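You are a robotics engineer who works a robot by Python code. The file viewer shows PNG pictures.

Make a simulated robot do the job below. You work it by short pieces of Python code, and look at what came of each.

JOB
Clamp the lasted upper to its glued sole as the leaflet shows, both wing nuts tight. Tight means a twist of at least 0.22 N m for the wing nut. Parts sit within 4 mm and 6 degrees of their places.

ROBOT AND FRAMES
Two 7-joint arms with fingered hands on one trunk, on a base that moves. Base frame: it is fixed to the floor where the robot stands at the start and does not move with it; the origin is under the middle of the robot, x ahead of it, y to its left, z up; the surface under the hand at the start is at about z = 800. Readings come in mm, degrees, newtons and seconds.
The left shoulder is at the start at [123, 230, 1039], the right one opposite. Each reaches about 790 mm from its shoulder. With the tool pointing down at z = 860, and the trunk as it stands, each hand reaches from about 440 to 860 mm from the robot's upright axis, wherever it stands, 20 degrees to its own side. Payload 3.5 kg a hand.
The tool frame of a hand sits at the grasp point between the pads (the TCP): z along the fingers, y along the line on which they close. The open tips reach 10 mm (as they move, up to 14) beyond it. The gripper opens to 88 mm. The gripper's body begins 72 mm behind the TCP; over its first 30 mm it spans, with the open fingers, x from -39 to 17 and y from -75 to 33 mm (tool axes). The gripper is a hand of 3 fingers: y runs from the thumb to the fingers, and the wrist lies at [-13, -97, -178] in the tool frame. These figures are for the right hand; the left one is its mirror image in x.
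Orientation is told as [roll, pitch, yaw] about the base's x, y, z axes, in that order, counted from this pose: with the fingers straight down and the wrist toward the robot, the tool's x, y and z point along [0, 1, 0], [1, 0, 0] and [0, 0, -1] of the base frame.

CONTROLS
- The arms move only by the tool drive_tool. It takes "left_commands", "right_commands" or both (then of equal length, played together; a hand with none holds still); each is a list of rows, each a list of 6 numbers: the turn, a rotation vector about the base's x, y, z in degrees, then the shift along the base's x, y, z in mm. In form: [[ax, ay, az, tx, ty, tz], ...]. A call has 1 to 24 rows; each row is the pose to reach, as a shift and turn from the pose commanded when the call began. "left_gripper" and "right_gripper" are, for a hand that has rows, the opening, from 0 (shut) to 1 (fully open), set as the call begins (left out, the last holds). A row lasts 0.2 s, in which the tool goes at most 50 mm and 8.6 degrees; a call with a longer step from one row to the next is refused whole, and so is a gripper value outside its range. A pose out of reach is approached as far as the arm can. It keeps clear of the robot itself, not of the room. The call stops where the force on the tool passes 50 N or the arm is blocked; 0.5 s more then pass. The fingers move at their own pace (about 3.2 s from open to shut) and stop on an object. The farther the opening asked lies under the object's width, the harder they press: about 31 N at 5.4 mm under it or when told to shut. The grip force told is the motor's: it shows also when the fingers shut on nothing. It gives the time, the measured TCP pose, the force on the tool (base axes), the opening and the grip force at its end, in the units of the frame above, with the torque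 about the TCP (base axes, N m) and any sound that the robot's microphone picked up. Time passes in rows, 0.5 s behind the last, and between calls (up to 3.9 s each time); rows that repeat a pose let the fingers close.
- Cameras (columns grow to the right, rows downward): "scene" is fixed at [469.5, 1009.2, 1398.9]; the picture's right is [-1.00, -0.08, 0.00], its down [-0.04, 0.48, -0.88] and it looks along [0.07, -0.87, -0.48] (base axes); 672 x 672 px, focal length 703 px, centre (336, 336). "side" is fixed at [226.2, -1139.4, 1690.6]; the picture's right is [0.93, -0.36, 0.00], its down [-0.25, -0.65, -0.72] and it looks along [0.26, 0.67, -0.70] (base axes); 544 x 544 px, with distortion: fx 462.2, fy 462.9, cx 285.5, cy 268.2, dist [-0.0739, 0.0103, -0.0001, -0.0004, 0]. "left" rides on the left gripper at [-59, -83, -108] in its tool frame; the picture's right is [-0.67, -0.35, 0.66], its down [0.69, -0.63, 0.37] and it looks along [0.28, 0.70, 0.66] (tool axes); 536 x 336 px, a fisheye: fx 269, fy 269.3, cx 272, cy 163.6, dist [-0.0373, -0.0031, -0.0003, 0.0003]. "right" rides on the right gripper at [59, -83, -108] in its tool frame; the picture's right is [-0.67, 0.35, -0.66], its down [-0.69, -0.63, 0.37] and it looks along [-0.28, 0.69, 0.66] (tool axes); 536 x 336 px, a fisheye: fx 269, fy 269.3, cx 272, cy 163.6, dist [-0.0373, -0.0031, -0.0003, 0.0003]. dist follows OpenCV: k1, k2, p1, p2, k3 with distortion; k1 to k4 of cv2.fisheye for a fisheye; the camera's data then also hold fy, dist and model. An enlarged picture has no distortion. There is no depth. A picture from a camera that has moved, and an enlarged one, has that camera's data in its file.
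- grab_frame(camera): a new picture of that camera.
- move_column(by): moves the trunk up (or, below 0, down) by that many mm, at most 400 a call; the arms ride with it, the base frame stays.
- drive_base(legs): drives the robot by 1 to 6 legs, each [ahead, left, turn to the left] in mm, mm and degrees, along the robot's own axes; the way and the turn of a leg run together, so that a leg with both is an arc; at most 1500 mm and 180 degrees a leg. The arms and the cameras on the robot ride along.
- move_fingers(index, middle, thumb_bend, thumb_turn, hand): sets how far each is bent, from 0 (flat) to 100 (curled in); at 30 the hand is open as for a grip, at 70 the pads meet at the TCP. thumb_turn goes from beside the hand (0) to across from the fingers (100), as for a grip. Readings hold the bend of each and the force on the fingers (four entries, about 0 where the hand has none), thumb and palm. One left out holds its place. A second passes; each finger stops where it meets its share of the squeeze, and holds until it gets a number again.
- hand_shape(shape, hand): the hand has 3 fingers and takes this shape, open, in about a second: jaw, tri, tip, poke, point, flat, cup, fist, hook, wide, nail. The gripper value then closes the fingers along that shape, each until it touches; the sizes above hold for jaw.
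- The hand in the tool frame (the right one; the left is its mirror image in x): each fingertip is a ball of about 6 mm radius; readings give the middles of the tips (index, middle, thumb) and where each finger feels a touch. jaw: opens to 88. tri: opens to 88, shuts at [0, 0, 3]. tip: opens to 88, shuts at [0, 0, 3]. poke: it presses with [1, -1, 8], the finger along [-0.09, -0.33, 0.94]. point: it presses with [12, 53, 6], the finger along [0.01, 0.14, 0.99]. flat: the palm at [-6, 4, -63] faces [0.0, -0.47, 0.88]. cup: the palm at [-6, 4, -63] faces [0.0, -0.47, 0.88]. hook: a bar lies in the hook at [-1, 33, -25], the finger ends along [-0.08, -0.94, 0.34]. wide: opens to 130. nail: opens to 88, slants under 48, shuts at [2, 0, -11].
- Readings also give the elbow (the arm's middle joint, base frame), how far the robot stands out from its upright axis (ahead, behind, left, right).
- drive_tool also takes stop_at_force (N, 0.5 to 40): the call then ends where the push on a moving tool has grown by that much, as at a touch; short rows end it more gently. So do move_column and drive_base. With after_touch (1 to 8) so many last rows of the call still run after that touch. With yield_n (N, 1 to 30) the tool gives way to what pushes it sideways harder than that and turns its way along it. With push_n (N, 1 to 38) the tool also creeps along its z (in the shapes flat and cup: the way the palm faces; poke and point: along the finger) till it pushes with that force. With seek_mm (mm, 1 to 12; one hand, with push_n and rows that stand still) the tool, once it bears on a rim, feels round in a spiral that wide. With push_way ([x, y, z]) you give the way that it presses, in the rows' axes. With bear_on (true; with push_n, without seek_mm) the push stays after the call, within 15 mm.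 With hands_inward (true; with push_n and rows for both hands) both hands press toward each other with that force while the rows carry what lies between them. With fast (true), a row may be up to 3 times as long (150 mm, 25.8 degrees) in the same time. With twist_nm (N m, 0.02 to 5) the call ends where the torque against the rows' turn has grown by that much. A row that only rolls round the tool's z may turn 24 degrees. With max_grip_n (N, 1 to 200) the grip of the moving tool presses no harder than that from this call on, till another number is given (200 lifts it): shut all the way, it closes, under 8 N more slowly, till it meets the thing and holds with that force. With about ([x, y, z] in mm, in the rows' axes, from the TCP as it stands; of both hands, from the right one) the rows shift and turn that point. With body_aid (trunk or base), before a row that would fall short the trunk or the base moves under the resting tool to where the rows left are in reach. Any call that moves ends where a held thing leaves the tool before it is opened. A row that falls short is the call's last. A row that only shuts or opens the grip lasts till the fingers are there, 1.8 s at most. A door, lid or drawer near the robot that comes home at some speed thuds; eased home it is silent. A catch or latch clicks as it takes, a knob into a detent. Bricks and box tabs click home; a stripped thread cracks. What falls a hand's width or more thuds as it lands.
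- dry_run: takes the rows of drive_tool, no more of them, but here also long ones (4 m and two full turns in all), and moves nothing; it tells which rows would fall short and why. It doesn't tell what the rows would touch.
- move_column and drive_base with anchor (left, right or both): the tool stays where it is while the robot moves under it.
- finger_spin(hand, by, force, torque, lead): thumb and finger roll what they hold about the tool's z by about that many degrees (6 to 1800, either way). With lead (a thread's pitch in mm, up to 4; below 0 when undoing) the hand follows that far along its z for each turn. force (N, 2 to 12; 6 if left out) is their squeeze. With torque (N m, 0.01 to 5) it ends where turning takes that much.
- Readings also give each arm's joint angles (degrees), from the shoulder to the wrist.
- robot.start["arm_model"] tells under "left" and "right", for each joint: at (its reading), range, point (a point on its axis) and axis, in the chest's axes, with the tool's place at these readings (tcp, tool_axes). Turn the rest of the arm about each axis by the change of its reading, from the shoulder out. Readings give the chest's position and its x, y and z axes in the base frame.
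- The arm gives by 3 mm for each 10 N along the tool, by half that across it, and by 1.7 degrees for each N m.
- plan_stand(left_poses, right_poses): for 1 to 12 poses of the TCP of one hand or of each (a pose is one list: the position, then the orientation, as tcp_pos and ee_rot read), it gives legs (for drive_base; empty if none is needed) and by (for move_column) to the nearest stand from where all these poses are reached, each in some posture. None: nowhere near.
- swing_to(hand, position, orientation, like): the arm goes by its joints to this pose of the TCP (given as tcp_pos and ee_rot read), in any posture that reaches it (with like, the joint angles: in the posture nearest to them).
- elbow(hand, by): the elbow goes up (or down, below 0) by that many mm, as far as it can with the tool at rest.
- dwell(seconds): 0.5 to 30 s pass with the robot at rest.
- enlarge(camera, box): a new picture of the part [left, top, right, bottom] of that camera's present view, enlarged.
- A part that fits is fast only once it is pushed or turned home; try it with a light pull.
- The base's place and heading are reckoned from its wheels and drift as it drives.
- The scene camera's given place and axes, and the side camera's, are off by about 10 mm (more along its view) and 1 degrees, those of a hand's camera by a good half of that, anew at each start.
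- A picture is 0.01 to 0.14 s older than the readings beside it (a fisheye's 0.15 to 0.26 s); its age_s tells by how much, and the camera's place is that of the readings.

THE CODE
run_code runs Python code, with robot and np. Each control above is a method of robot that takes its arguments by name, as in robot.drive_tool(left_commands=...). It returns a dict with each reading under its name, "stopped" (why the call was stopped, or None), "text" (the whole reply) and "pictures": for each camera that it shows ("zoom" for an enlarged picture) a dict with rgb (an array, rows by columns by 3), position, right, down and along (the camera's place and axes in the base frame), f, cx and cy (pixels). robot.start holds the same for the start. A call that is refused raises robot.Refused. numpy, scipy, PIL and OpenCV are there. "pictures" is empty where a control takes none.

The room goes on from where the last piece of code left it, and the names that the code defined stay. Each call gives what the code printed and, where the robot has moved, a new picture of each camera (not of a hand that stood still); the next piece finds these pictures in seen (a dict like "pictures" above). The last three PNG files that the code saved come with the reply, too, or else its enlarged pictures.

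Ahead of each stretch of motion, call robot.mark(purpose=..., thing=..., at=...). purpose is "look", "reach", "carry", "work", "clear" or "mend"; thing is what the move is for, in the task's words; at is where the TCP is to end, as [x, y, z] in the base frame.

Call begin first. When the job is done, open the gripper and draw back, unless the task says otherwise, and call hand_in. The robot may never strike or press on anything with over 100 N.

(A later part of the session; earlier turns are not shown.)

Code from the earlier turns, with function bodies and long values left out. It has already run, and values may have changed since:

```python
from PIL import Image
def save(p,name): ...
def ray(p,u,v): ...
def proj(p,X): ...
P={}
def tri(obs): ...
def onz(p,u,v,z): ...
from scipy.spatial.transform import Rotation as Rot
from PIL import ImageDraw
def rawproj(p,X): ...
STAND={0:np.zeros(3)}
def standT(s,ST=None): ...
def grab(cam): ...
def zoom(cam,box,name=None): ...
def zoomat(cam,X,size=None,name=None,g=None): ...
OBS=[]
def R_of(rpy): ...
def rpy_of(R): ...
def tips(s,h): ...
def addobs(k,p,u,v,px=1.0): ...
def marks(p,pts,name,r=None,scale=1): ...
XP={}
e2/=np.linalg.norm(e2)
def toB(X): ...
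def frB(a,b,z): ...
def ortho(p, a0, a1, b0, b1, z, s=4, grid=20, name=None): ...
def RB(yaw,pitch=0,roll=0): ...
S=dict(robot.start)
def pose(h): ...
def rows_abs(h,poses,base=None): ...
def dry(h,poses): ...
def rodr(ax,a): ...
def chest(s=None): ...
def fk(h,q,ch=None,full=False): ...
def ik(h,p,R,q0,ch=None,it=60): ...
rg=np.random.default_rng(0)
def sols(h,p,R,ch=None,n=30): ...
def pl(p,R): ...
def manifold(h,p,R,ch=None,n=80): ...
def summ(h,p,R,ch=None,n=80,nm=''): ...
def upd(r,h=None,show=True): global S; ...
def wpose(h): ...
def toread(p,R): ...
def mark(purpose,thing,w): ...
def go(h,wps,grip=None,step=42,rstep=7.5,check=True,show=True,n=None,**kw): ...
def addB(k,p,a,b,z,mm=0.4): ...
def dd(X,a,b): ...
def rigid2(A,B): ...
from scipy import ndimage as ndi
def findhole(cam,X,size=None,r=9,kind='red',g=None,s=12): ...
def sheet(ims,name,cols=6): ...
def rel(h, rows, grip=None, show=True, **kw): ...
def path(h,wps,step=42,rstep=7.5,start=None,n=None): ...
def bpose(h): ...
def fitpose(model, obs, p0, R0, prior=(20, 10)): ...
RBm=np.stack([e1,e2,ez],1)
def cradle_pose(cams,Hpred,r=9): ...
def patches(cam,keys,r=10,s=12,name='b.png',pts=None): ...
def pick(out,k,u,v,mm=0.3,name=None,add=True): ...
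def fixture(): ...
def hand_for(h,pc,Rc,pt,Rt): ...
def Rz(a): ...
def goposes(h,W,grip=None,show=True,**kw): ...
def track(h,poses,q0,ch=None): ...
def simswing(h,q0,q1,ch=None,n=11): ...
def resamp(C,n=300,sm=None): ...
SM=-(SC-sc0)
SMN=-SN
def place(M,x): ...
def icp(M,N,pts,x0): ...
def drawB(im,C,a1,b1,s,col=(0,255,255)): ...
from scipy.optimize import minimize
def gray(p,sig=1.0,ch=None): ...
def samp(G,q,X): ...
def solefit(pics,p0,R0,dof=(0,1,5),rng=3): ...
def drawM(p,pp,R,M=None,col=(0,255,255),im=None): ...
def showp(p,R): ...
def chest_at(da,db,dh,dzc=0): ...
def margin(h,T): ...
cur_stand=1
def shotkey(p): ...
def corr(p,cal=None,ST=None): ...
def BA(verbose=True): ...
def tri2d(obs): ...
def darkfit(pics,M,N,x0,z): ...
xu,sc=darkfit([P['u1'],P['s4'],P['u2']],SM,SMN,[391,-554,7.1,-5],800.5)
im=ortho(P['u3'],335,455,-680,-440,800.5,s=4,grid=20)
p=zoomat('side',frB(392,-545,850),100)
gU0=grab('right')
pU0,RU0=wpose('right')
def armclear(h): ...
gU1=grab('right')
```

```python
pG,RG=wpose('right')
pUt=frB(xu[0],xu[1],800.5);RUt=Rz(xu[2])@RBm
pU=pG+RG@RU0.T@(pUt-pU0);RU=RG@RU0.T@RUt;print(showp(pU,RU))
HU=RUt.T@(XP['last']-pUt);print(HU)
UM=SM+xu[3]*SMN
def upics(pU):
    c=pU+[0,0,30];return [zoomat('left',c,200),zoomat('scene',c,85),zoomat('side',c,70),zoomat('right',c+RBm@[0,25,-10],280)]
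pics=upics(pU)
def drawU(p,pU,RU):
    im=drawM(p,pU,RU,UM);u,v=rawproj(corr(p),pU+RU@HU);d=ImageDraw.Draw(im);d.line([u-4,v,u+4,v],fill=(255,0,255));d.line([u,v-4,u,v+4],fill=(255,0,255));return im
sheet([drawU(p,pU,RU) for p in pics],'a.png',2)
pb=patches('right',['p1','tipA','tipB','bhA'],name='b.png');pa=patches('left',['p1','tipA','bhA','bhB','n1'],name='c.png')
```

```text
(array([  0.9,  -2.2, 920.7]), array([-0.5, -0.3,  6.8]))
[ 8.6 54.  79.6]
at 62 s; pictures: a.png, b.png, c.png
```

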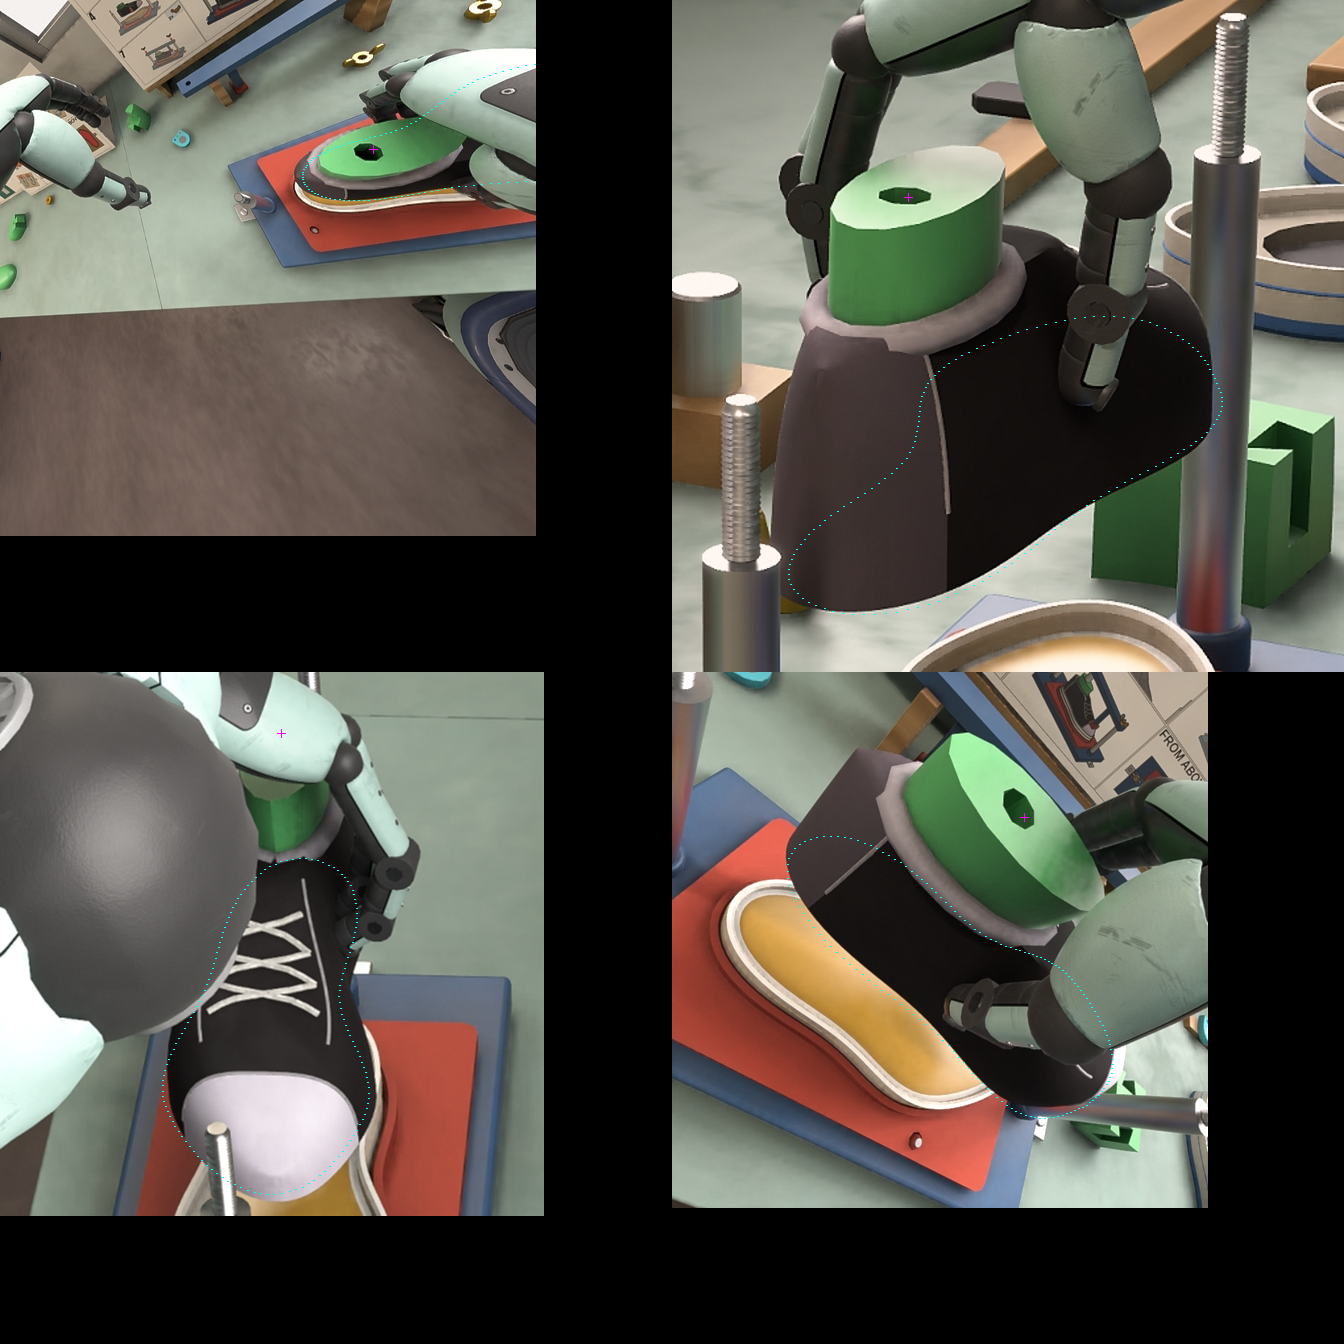

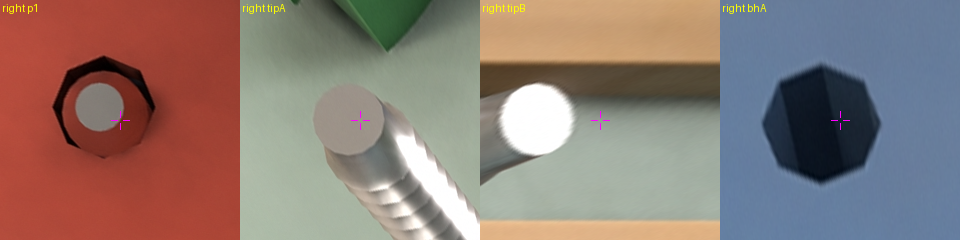

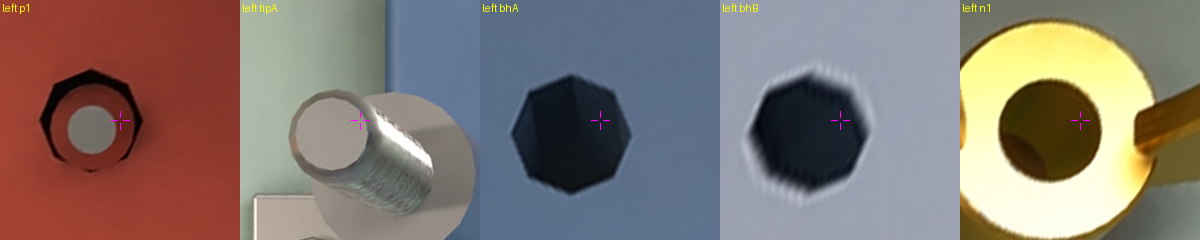

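```python
STAND[2]=STAND[1].copy()
for o in OBS:
    if o[1]['cam'] in('left','right') and o[1]['stand']==1: o[1]['stand']=2
for k,u,v in(('p1',99.5,107),('tipA',349,119.5),('tipB',537,119.5),('bhA',821.5,124)): pick(pb,k,u,v,.15)
for k,u,v in(('p1',91.5,130),('tipA',332,134),('bhA',571,134),('bhB',809,133),('n1',1050,130)): pick(pa,k,u,v,.15)
u,v=proj(corr(P['u3']),frB(441,-509.8,800.5));addobs('last',P['u3'],u,v,0.5)
BA(['tipA','tipB','last','bhA','bhB','pin'])
def holeobs(X,cams,r=10):
    obs=[];ims=[]
    for cam in cams:
        p,B,im,dia=findhole(cam,X,r=r,kind='lum');ims.append(im);print(cam,B,round(dia,1))
        if B is not None: obs.append((p,frB(*B)))
    return obs,ims
ho,ims=holeobs(pU+RU@HU+2*e2,['left','scene','right']);sheet(ims,'b.png')
Xh,rr=tri([(corr(p),*proj(corr(p),X)) for p,X in ho]);print(toB(Xh),rr)
def upperfit(pics,p0,R0,Xh=None,rng=2):
    qs=[corr(p) for p in pics];Cs=[[ndi.gaussian_filter(np.asarray(p['rgb']).astype(float)[...,c],1.0) for c in range(3)] for p in pics]
    def T(x): return p0+RBm@x[:3],RBm@Rot.from_rotvec(x[3:],degrees=True).as_matrix()@RBm.T@R0
    z0=np.zeros((len(UM),1));vis=[]
    for q in qs:
        d=q['position']-(p0+np.c_[UM,z0]@R0.T);d[:,2]=0;vis.append(np.sum(d*(np.c_[SMN,z0]@R0.T),1)/np.linalg.norm(d,axis=1)>0.3)
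    def f(x,off):
        p,R=T(x);t=0
        for C,q,v in zip(Cs,qs,vis):
            Xi=p+np.c_[UM-off*SMN,z0][v]@R.T;Xo=p+np.c_[UM+off*SMN,z0][v]@R.T
            t+=np.sum(np.tanh(np.sqrt(sum((samp(G,q,Xi)-samp(G,q,Xo))**2 for G in C))/150))
        if Xh is not None: t-=10*np.sum((p+R@HU-Xh)**2)
        return -t
    x=min([rg.uniform(-1,1,6)*rng*[1,1,1,.6,.6,.4] for i in range(300)],key=lambda x:f(x,1.5))
    for off in(1.5,0.6): s=minimize(f,x,args=(off,),method='Powell');x=s.x
    return T(x)+(-s.fun/sum(v.sum() for v in vis),)
pU,RU,sc=upperfit(pics[1:],Xh-RU@HU,RU,Xh);print(showp(pU,RU),sc,toB(pU+RU@HU))
sheet([drawU(p,pU,RU) for p in pics],'a.png',2)
```

```text
scene [ 4.87  4.46  9.32 -0.26 -1.18  1.06] +- [1.37 1.33 1.19 0.07 0.08 0.07]
side [-4.32 -4.17  2.41  0.22 -0.42 -0.33] +- [1.51 1.25 1.5  0.05 0.07 0.09]
left [ 3.28 -0.82 -9.89 -0.23 -0.37  0.52] +- [0.51 0.54 0.56 0.1  0.1  0.09]
right [-1.42 -2.11 11.6   0.14  0.29  0.01] +- [0.56 0.54 0.62 0.1  0.1  0.08]
stand 1 [ 0.08  5.72 -0.12] +- [0.53 0.93 0.08]
stand 2 [0.4  6.62 0.04] +- [0.63 0.96 0.09]
shot left [-0.16 -0.36  0.15 -0.05 -0.03 -0.06]
shot right [ 0.41  0.03  0.11 -0.    0.01  0.01]
tipA [  1.8 137.5 984.5] +- [0.4 0.5 0.5]  res sc:0.2 si:0.9 ri:1.2 si:0.0 sc:0.1 ri:0.1 le:0.0 ri:0.0 le:0.1
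tipB [   1.4 -138.   984.5] +- [0.5 0.5 0.5]  res sc:0.2 si:0.5 ri:0.2 le:0.1 ri:0.4 si:0.0 sc:0.1 ri:0.1 ri:0.1 ri:0.1
bhA [196.5 137.3 902.3] +- [0.5 0.5 0.6]  res sc:0.1 si:0.3 ri:0.7 ri:0.4 si:0.1 sc:0.1 ri:0.1 le:0.1 ri:0.0 le:0.0
bhB [ 196.  -138.3  902.3] +- [0.6 0.5 0.6]  res sc:0.3 si:0.4 ri:0.8 ri:0.3 si:0.0 ri:0.0 le:0.1 ri:0.1 le:0.1
pin [ 195.8 -250.2  852.2] +- [0.8 0.6 0.8]  res sc:0.2 si:1.1 ri:2.0 le:0.4 ri:0.1 si:0.1 sc:0.2 ri:0.0
last [ 392.  -499.6  880.4] +- [1.  0.8 1. ]  res sc:0.5 si:0.2 si:0.2 ri:0.1 ri:0.0 ri:0.1
left [   3.2   53.3 1000. ] 11.2
scene [   3.6   52.2 1000. ] 11.2
right [   3.8   53.2 1000. ] 11.4
[   3.1   53.4 1000.5] [0. 0. 0.]
(array([  3.4,   0.3, 919. ]), array([ 1.3, -2. ,  6.4])) 0.6692796633076923 [   3.3   52.8 1000.1]
at 62 s; pictures: b.png, a.png
```

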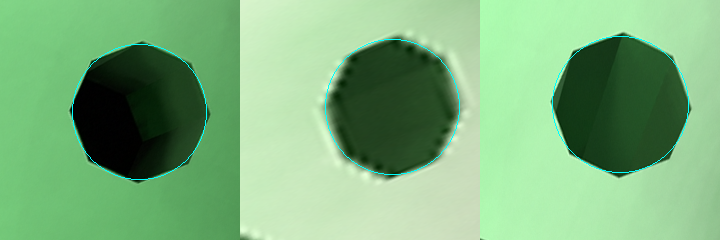

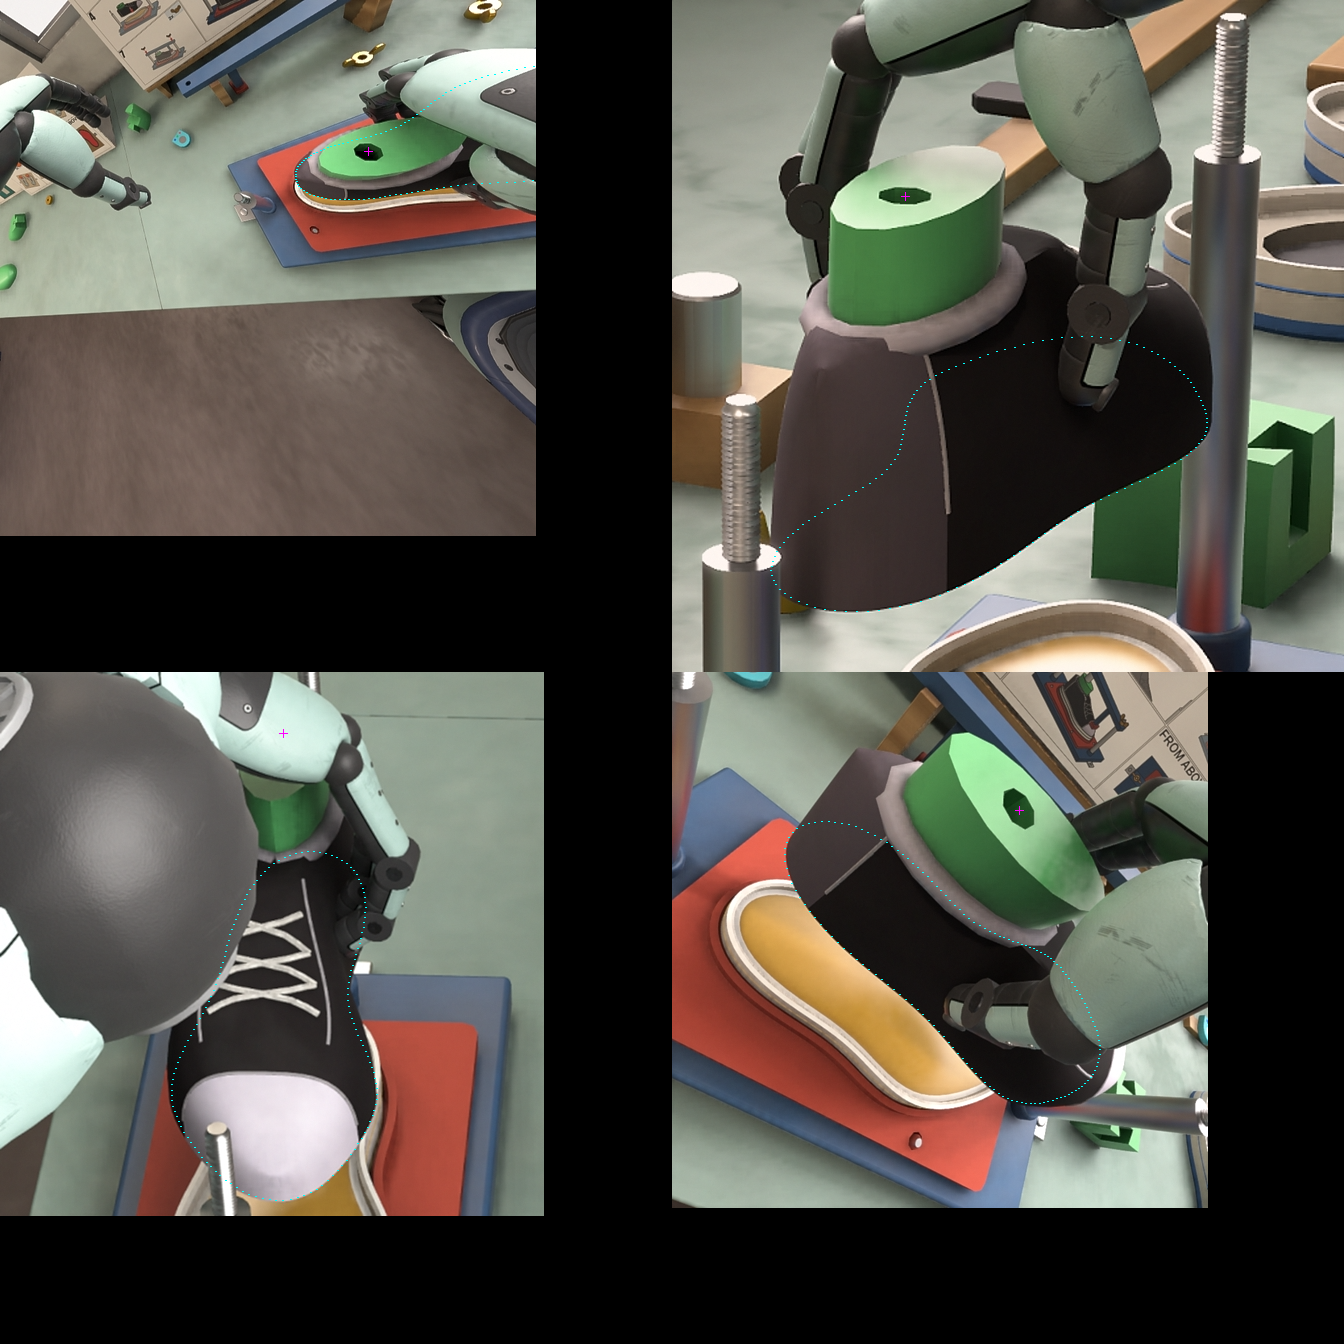

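```python
xu,sc=darkfit([P['u1'],P['s4'],P['u2'],P['u3']],SM,SMN,xu,800.5);print(xu)
HU=(Rz(xu[2])@RBm).T@(XP['last']-frB(xu[0],xu[1],800.5));UM=SM+xu[3]*SMN;print(HU)
pU,RU,sc=upperfit(pics[1:],pU,RU,Xh,rng=1);print(showp(pU,RU),sc)
sp=[zoomat('scene',frB(0,0,846),90),zoomat('right',frB(-10,20,846),200)]
pS,RS,sc=solefit(sp,frB(1.3,1.2,847),Rz(7.1)@RBm,dof=(0,1,2,5),rng=1);print(showp(pS,RS),sc)
sb=toB(pS)
w=hand_for('right',pU,RU,frB(sb[0],sb[1],854),RS);print(w)
pG,RG=wpose('right');UT=(RG.T@(pU-pG),RG.T@RU)
go('right',[w],step=25)
pG,RG=wpose('right');pU=pG+RG@UT[0];RU=RG@UT[1];print(showp(pU,RU))
pics=upics(pU);ho,ims=holeobs(pU+RU@HU,['left','scene','right'])
Xh,rr=tri([(corr(p),*proj(corr(p),X)) for p,X in ho]);print(toB(Xh),rr)
pU,RU,sc=upperfit(pics[1:],Xh-RU@HU,RU,Xh,rng=.8);print(showp(pU,RU),sc,toB(pU+RU@HU))
sheet([drawM(p,pS,RS,SM,(255,255,0),drawU(p,pU,RU)) for p in pics],'a.png',2);armclear('right')
```

```text
[ 390.8 -554.6    7.5   -4.8]
[ 8.3 54.4 79.9]
(array([  3.2,   0.1, 918.9]), array([ 1.4, -1.7,  6.4])) 0.6935262955655035
(array([  1.2,   0.2, 847.1]), array([0., 0., 7.])) 0.626119556322296
[ -1.2  16.  889.8  -2.8   1.3  -1.6]
t 63.7 stopped: None
  right B [ -0.5  16.8 887.7] rpy [-2.   1.  -2.8] F [-0.3, 0.6, -3.9] M [0.02, 0.01, -0.01] open 31.3 grip 30.9 
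    q [130.4, 17.7, -87.9, 93.0, 119.4, -116.2, 159.8] tips [[4.9, 23.8, 3.4], [-9.0, 25.2, 3.4], [-0.5, -27.1, 3.5]] ff [19.0, 10.4, 0.0, 0.1, 29.6, 0.1]
  * right_touch : [[4.8, 20.8, 3.8], [-11.7, 21.6, 4.9], [0.4, -22.5, 2.8]]
  * right joints allow a turn about the tool's z of : [10.0, -180.0]
(array([  2.1,   0.7, 852. ]), array([-0.4, -0.2,  7. ]))
left [  4.3  54.  931.6] 11.4
scene [  6.5  50.7 931.6] 10.8
right [  4.   55.2 931.6] 11.4
[  4.3  54.6 932.5] [0.5 0.9 1.1]
(array([ -0. ,  -3. , 854.6]), array([-1.8,  2.4,  7.3])) 0.19448163674380162 [  4.3  54.8 932.5]
[[-162. -368. 1069.]
 [  -0. -248. 1137.]
 [ -16. -154. 1123.]
 [ -98.   14. 1071.]
 [ -66.   11. 1027.]]
tipA [415, 323, 181, 149]
tipB [188, 140, 134, 169]
at 64 s; pictures: scene, right, side, a.png
```

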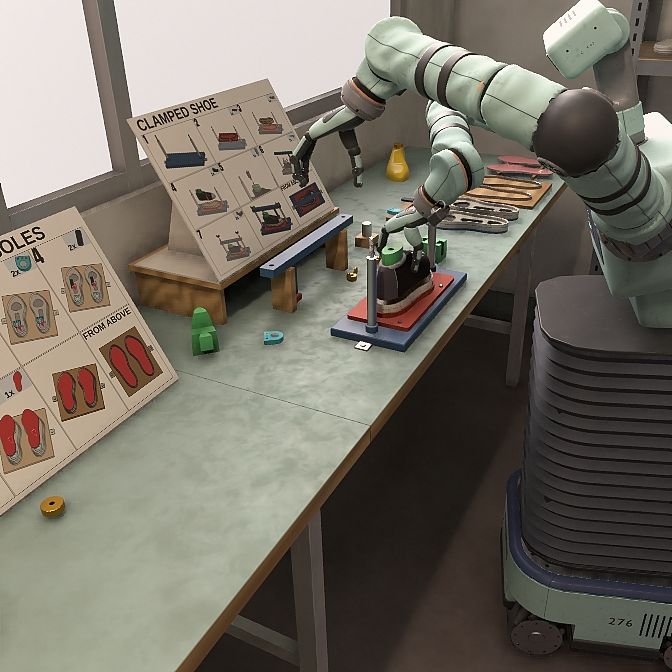

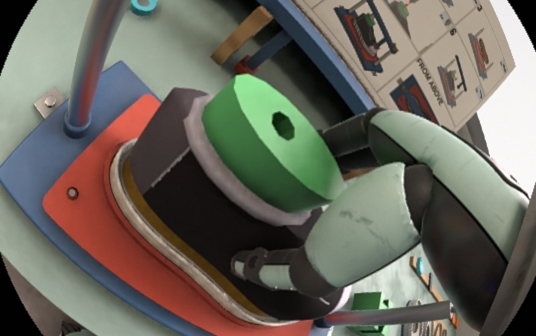

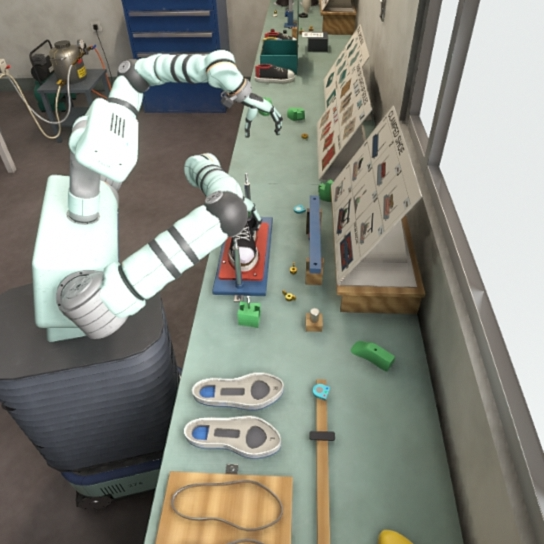

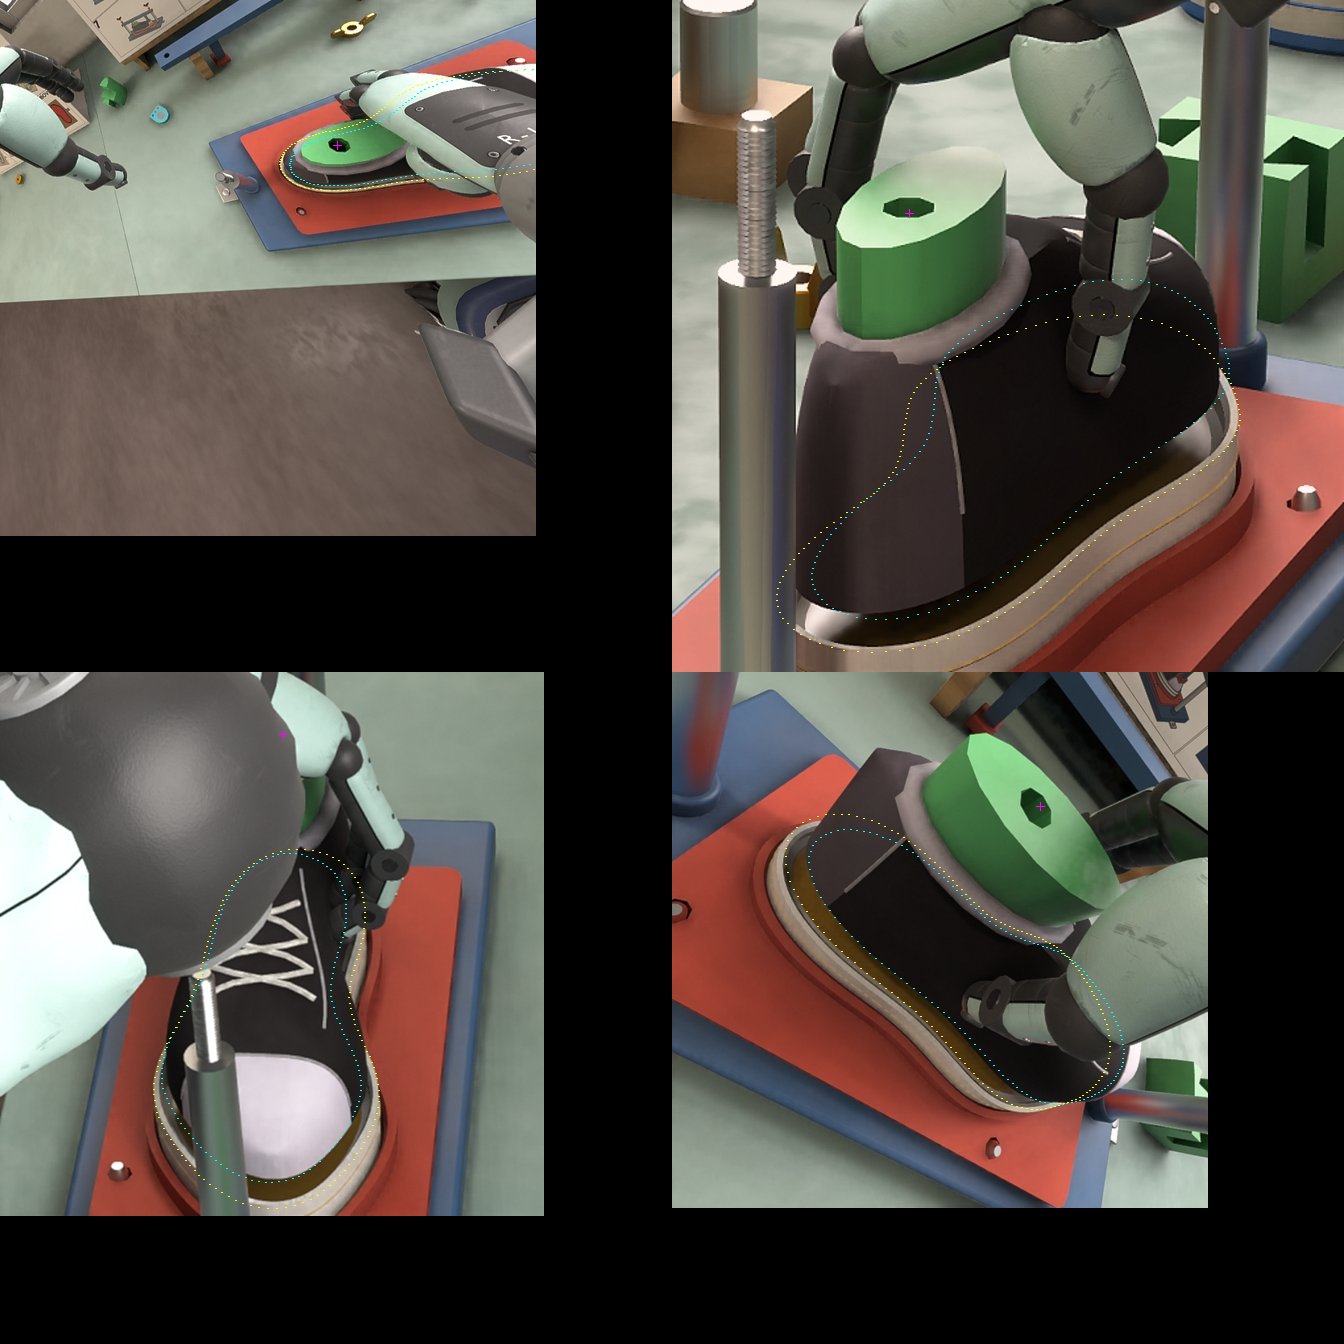

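```python
Xh,rr=tri([(corr(p),*proj(corr(p),X)) for p,X in ho[:2]]);print(toB(Xh),rr)
def gam(p):
    q=dict(p);q['rgb']=255*np.sqrt(np.asarray(p['rgb'])/255.);return q
RU=RG@UT[1]
pU,RU,sc=upperfit([gam(p) for p in pics[1:3]],Xh-RU@HU,RU,Xh,rng=.8);print(showp(pU,RU),sc,toB(pU+RU@HU))
pS,RS,sc=solefit(pics[1:3],frB(1.3,1.2,847),Rz(7.1)@RBm,dof=(0,1,2,5),rng=1);print(showp(pS,RS),sc)
sheet([drawM(p,pS,RS,SM,(255,255,0),drawU(gam(p),pU,RU)) for p in pics[1:3]],'a.png',2);g=grab('scene')
```

```text
[  4.5  54.4 933.3] [0.4 0.4]
(array([  2.6,  -2.4, 854.5]), array([-1.5, -0.5,  5.8])) 0.3233638134934926 [  4.4  54.6 933.1]
(array([  3.2,  -5.6, 844.3]), array([0. , 0. , 6.9])) 0.16923515653696425
at 64 s; pictures: a.png
```

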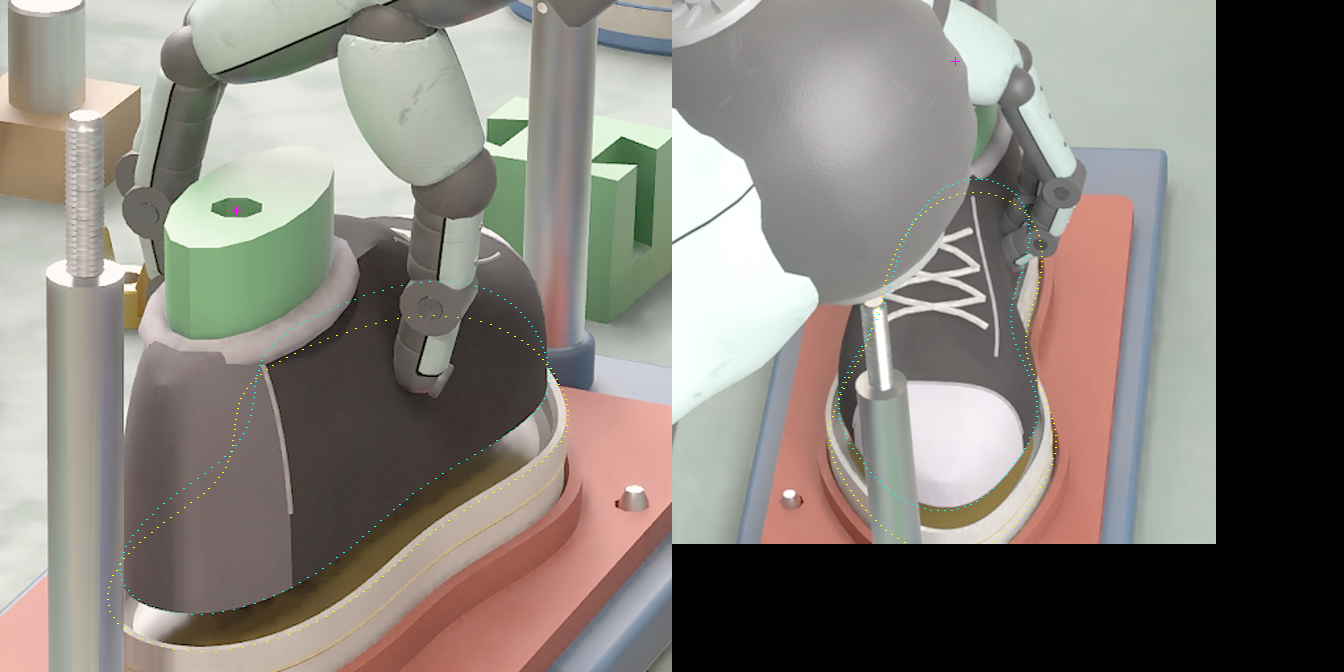

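```python
xs=np.array([1.3,1.2,7.1]);ims=[]
for p in pics[1:]:
    for z,M in((847,SM),(854,UM)):
        im=ortho(gam(p),-55,55,-110,110,z,s=4,grid=0);drawB(im,place(M,xs),55,110,4);ims.append(im)
sheet(ims,'a.png',2);g=grab('scene')
```

```text
at 64 s; pictures: a.png
```

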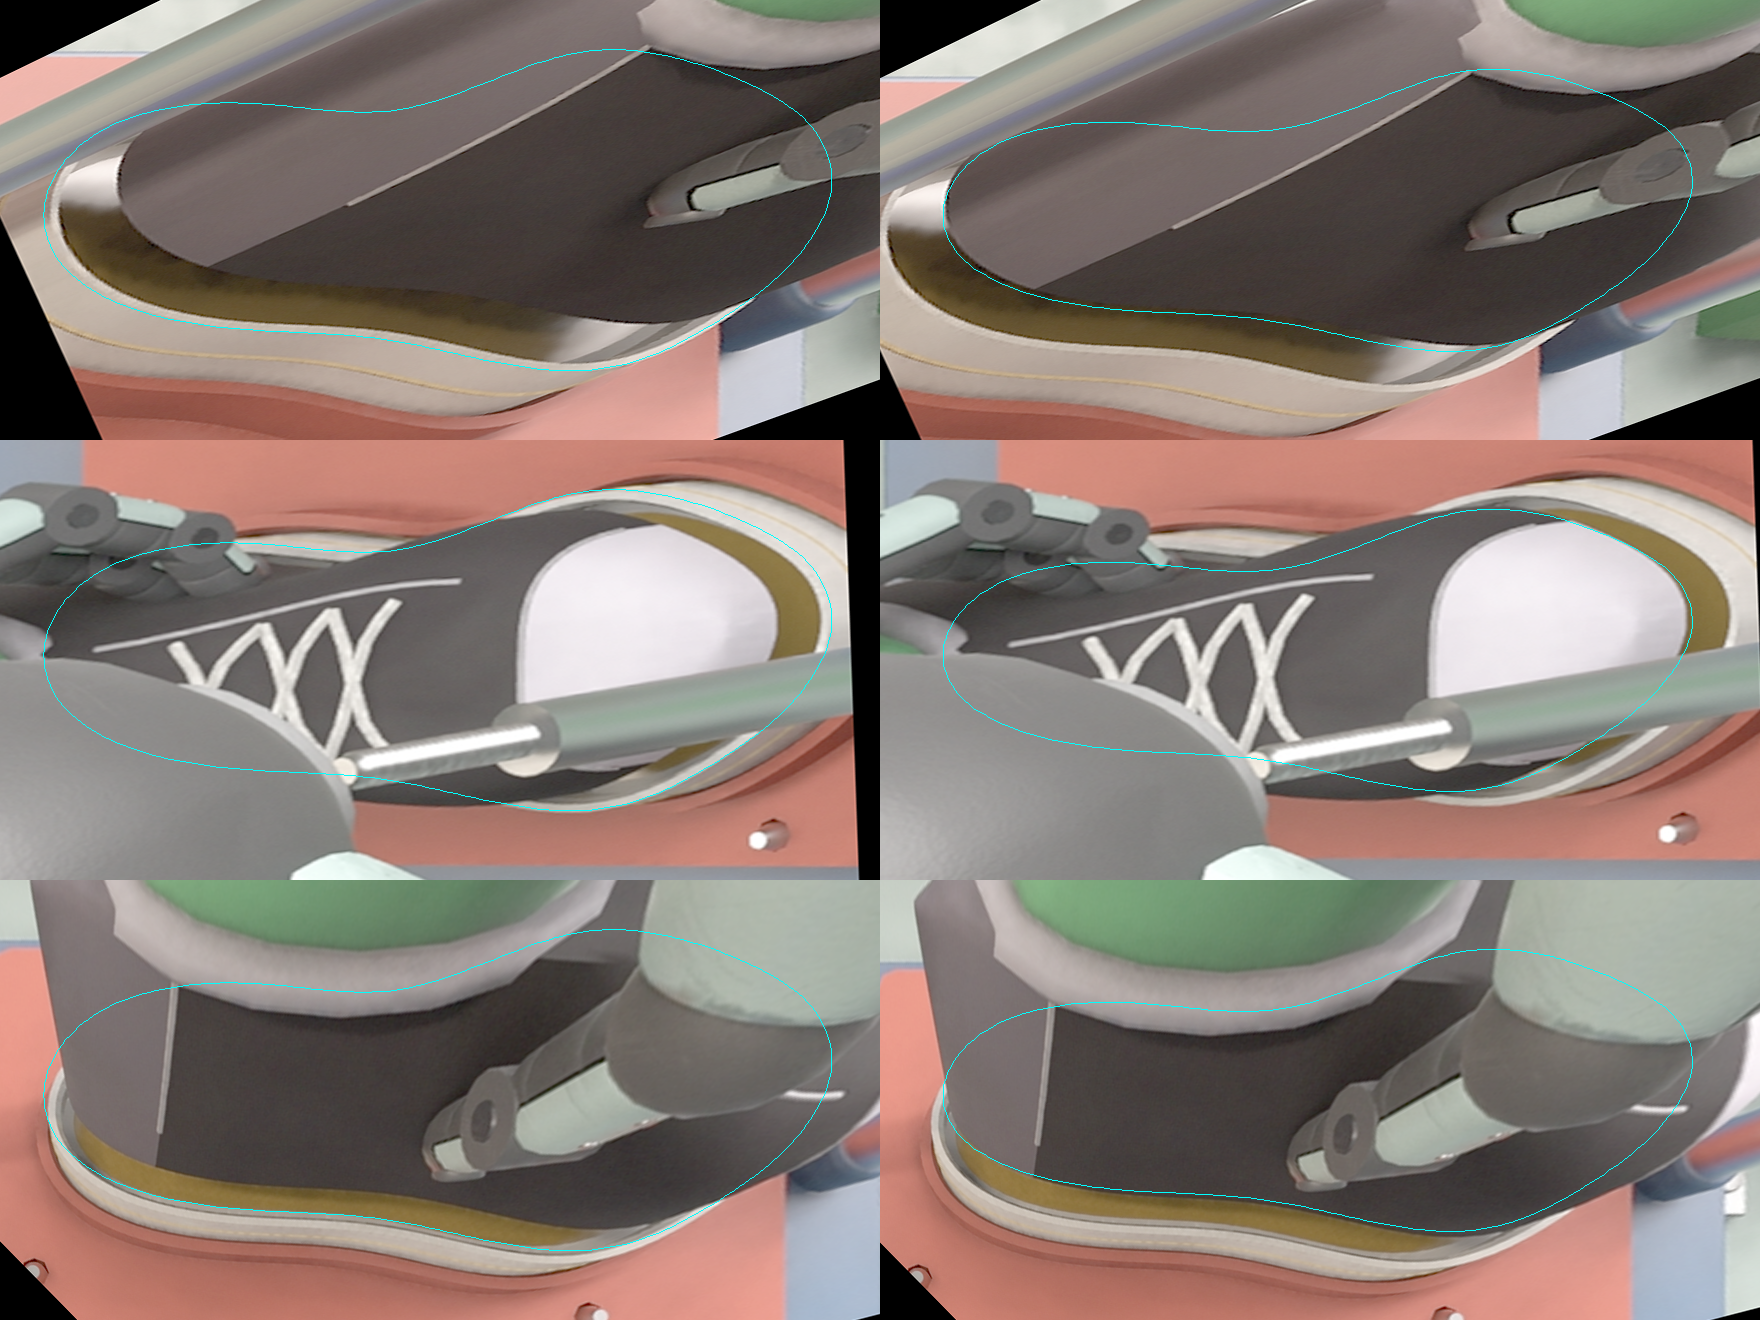

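```python
rel('right',[[0,-0.8,0,-z] for z in(2,5,8,11,14,16,18,20,22,24)],stop_at_force=14)
pics=[zoomat('right',frB(-5,25,850),260),zoomat('scene',frB(0,0,860),85),zoomat('side',frB(0,0,860),70),zoomat('left',frB(0,40,860),120)]
sheet([Image.fromarray(gam(p)['rgb'].astype(np.uint8)) for p in pics],'a.png',2)
ho,ims=holeobs(frB(3,56,916),['left','scene','right']);Xh,rr=tri([(corr(p),*proj(corr(p),X)) for p,X in ho]);print(toB(Xh),rr)
```

```text
t 66.0 stopped: stopped in row 9 (right hand): the force on the tool changed by as much as was asked; the commanded pose now lies on the row's line, as far along as the tool got
  right B [ -0.9  18.  876.3] rpy [-2.   1.  -2.8] F [0.0, -0.1, -4.5] M [0.02, 0.0, 0.0] open 31.3 grip 31.4 
    q [129.2, 17.1, -88.5, 93.3, 117.9, -115.7, 160.5] tips [[4.9, 23.8, 3.4], [-9.0, 25.2, 3.4], [0.0, -27.1, 3.0]] ff [18.6, 10.1, 0.0, 0.1, 29.0, 0.0]
  * right_touch : [[5.2, 21.0, 4.7], [-10.5, 21.9, 5.1], [-0.3, -23.6, 2.9]]
  * right joints allow a turn about the tool's z of : [10.0, -180.0]
  * stopped in row 9 (right hand) : the force on the tool changed by as much as was asked; the commanded pose now lies on the row's line, as far along as the tool got
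left [  1.8  53.9 916. ] 11.4
scene [ -4.7  60.  916. ] 8.9
right [  8.9  52.9 916. ] 11.0
[  0.9  54.6 916.9] [0.9 4.7 4.1]
at 66 s; pictures: scene, right, side, a.png
```

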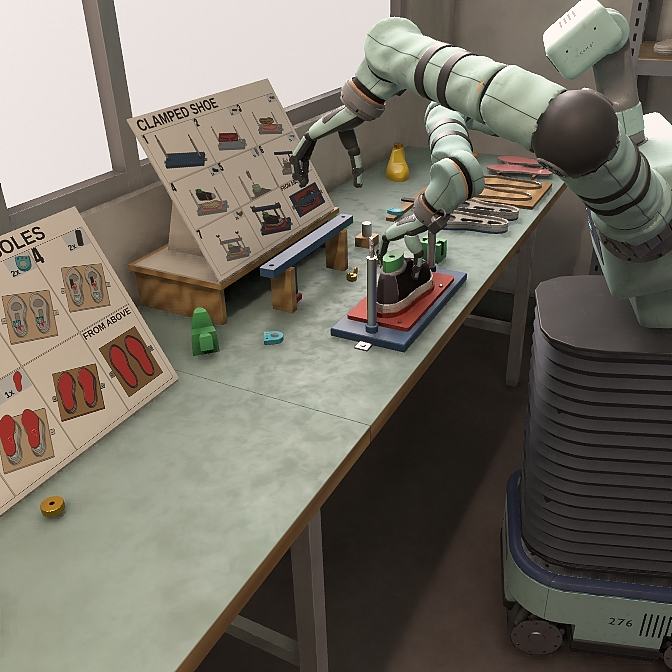

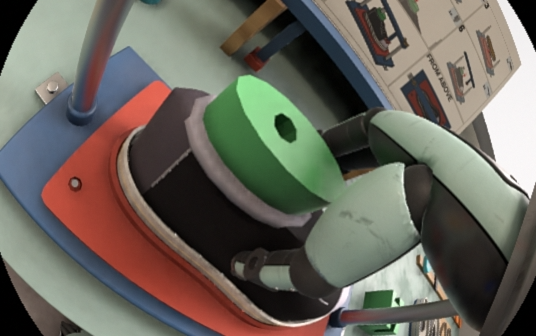

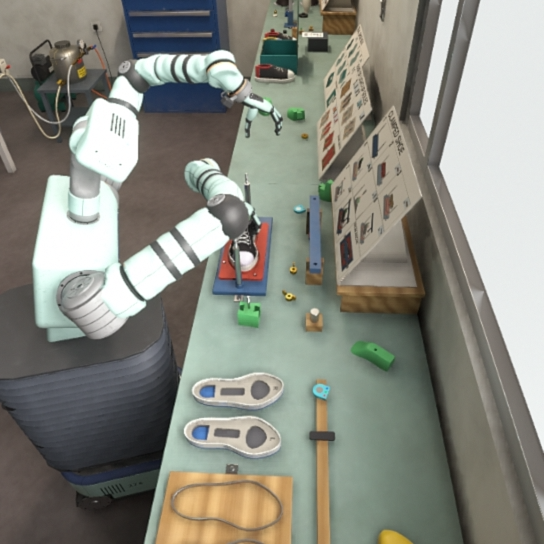

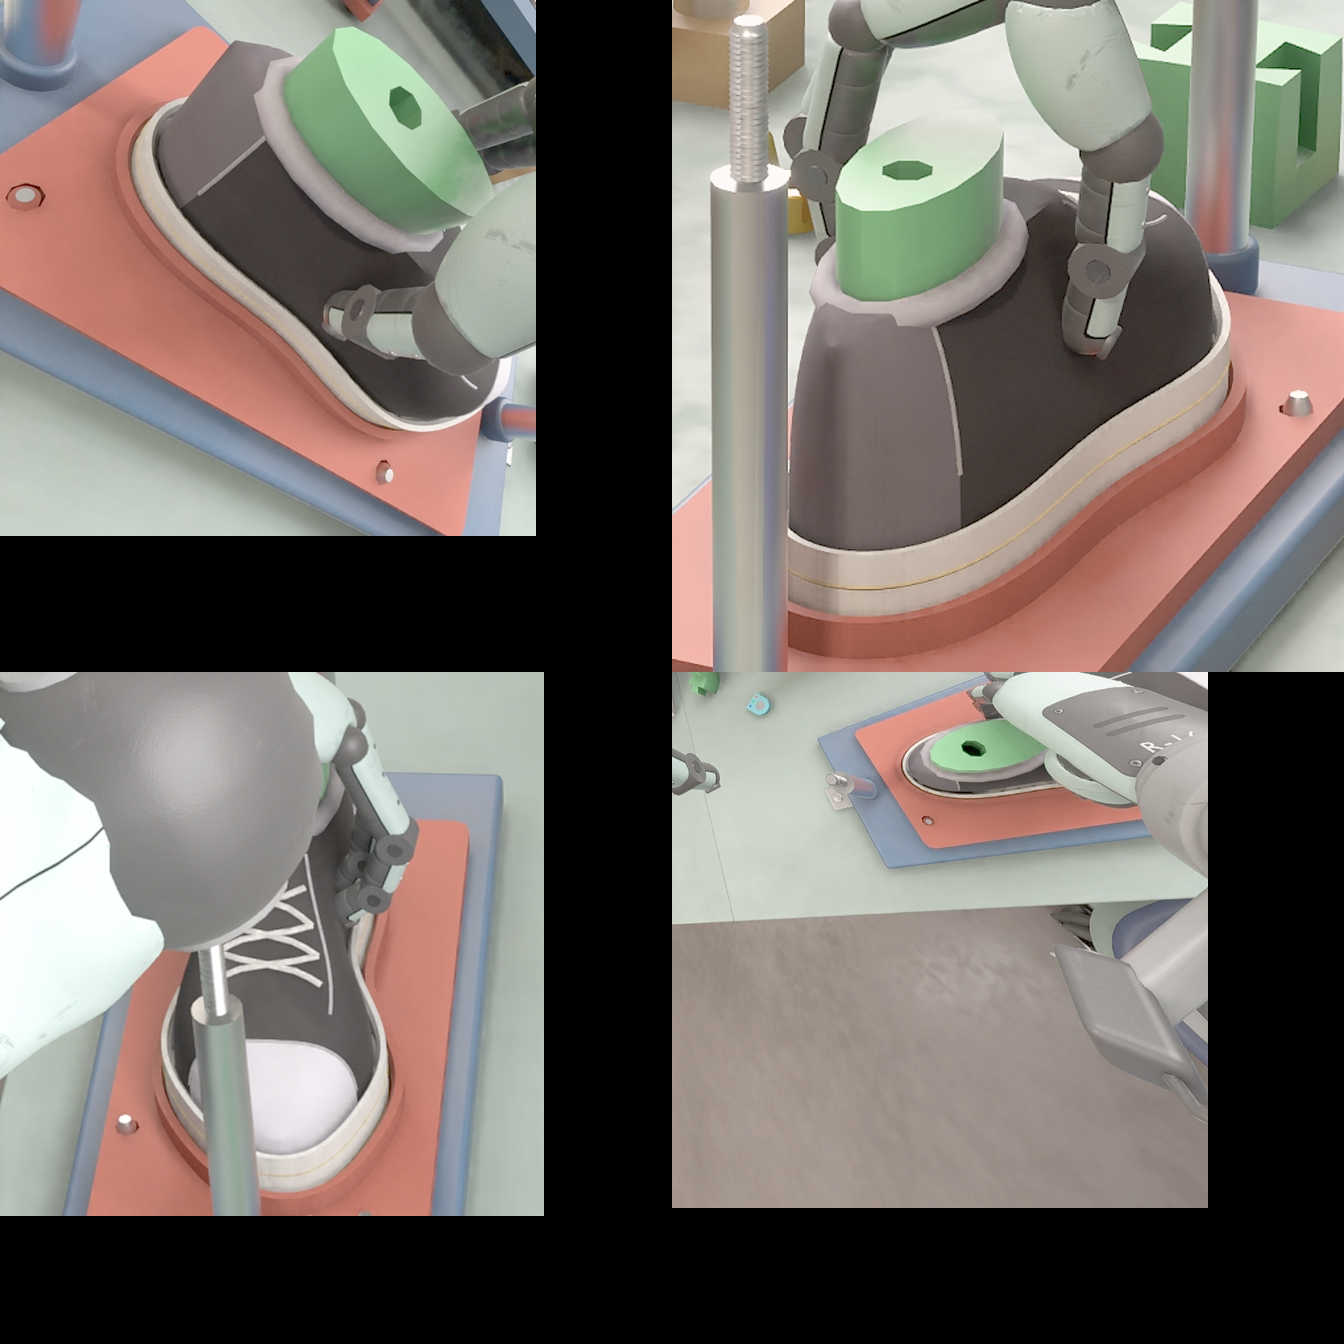

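```python
mark('work','lasted upper',(-1,18,872))
rel('right',[[0,0,0,-z] for z in(2.5,4.5,5.8,6)])
ho,ims=holeobs(frB(2,56,918),['left','scene','right']);Xh,rr=tri([(corr(p),*proj(corr(p),X)) for p,X in ho]);print(toB(Xh),rr);sheet(ims,'a.png')
save(gam(zoomat('scene',frB(0,0,860),85)),'b.png')
save(zoomat('side',XP['pin']-[0,0,20],45),'c.png')
```

```text
t 66.8 stopped: None
  right B [ -1.7  17.1 875. ] rpy [-1.9  0.9 -2.7] F [-0.3, 0.7, 8.7] M [-0.02, -0.02, 0.02] open 31.5 grip 30.6 
    q [128.9, 16.9, -88.7, 93.2, 117.3, -115.4, 160.5] tips [[4.9, 23.8, 3.4], [-9.0, 25.2, 3.4], [0.0, -27.1, 3.0]] ff [19.6, 11.2, 0.0, 0.0, 31.4, 0.0]
  * right_touch : [[5.4, 21.6, 3.7], [-10.7, 21.8, 5.7], [-0.5, -23.9, 2.8]]
  * right joints allow a turn about the tool's z of : [10.0, -180.0]
left [  1.9  54.5 918. ] 11.3
scene [  3.8  50.1 918. ] 10.5
right [  4.   54.7 918. ] 11.5
[  1.7  55.2 920. ] [0.3 0.2 0.5]
at 67 s; pictures: scene, side, a.png, b.png, c.png
```

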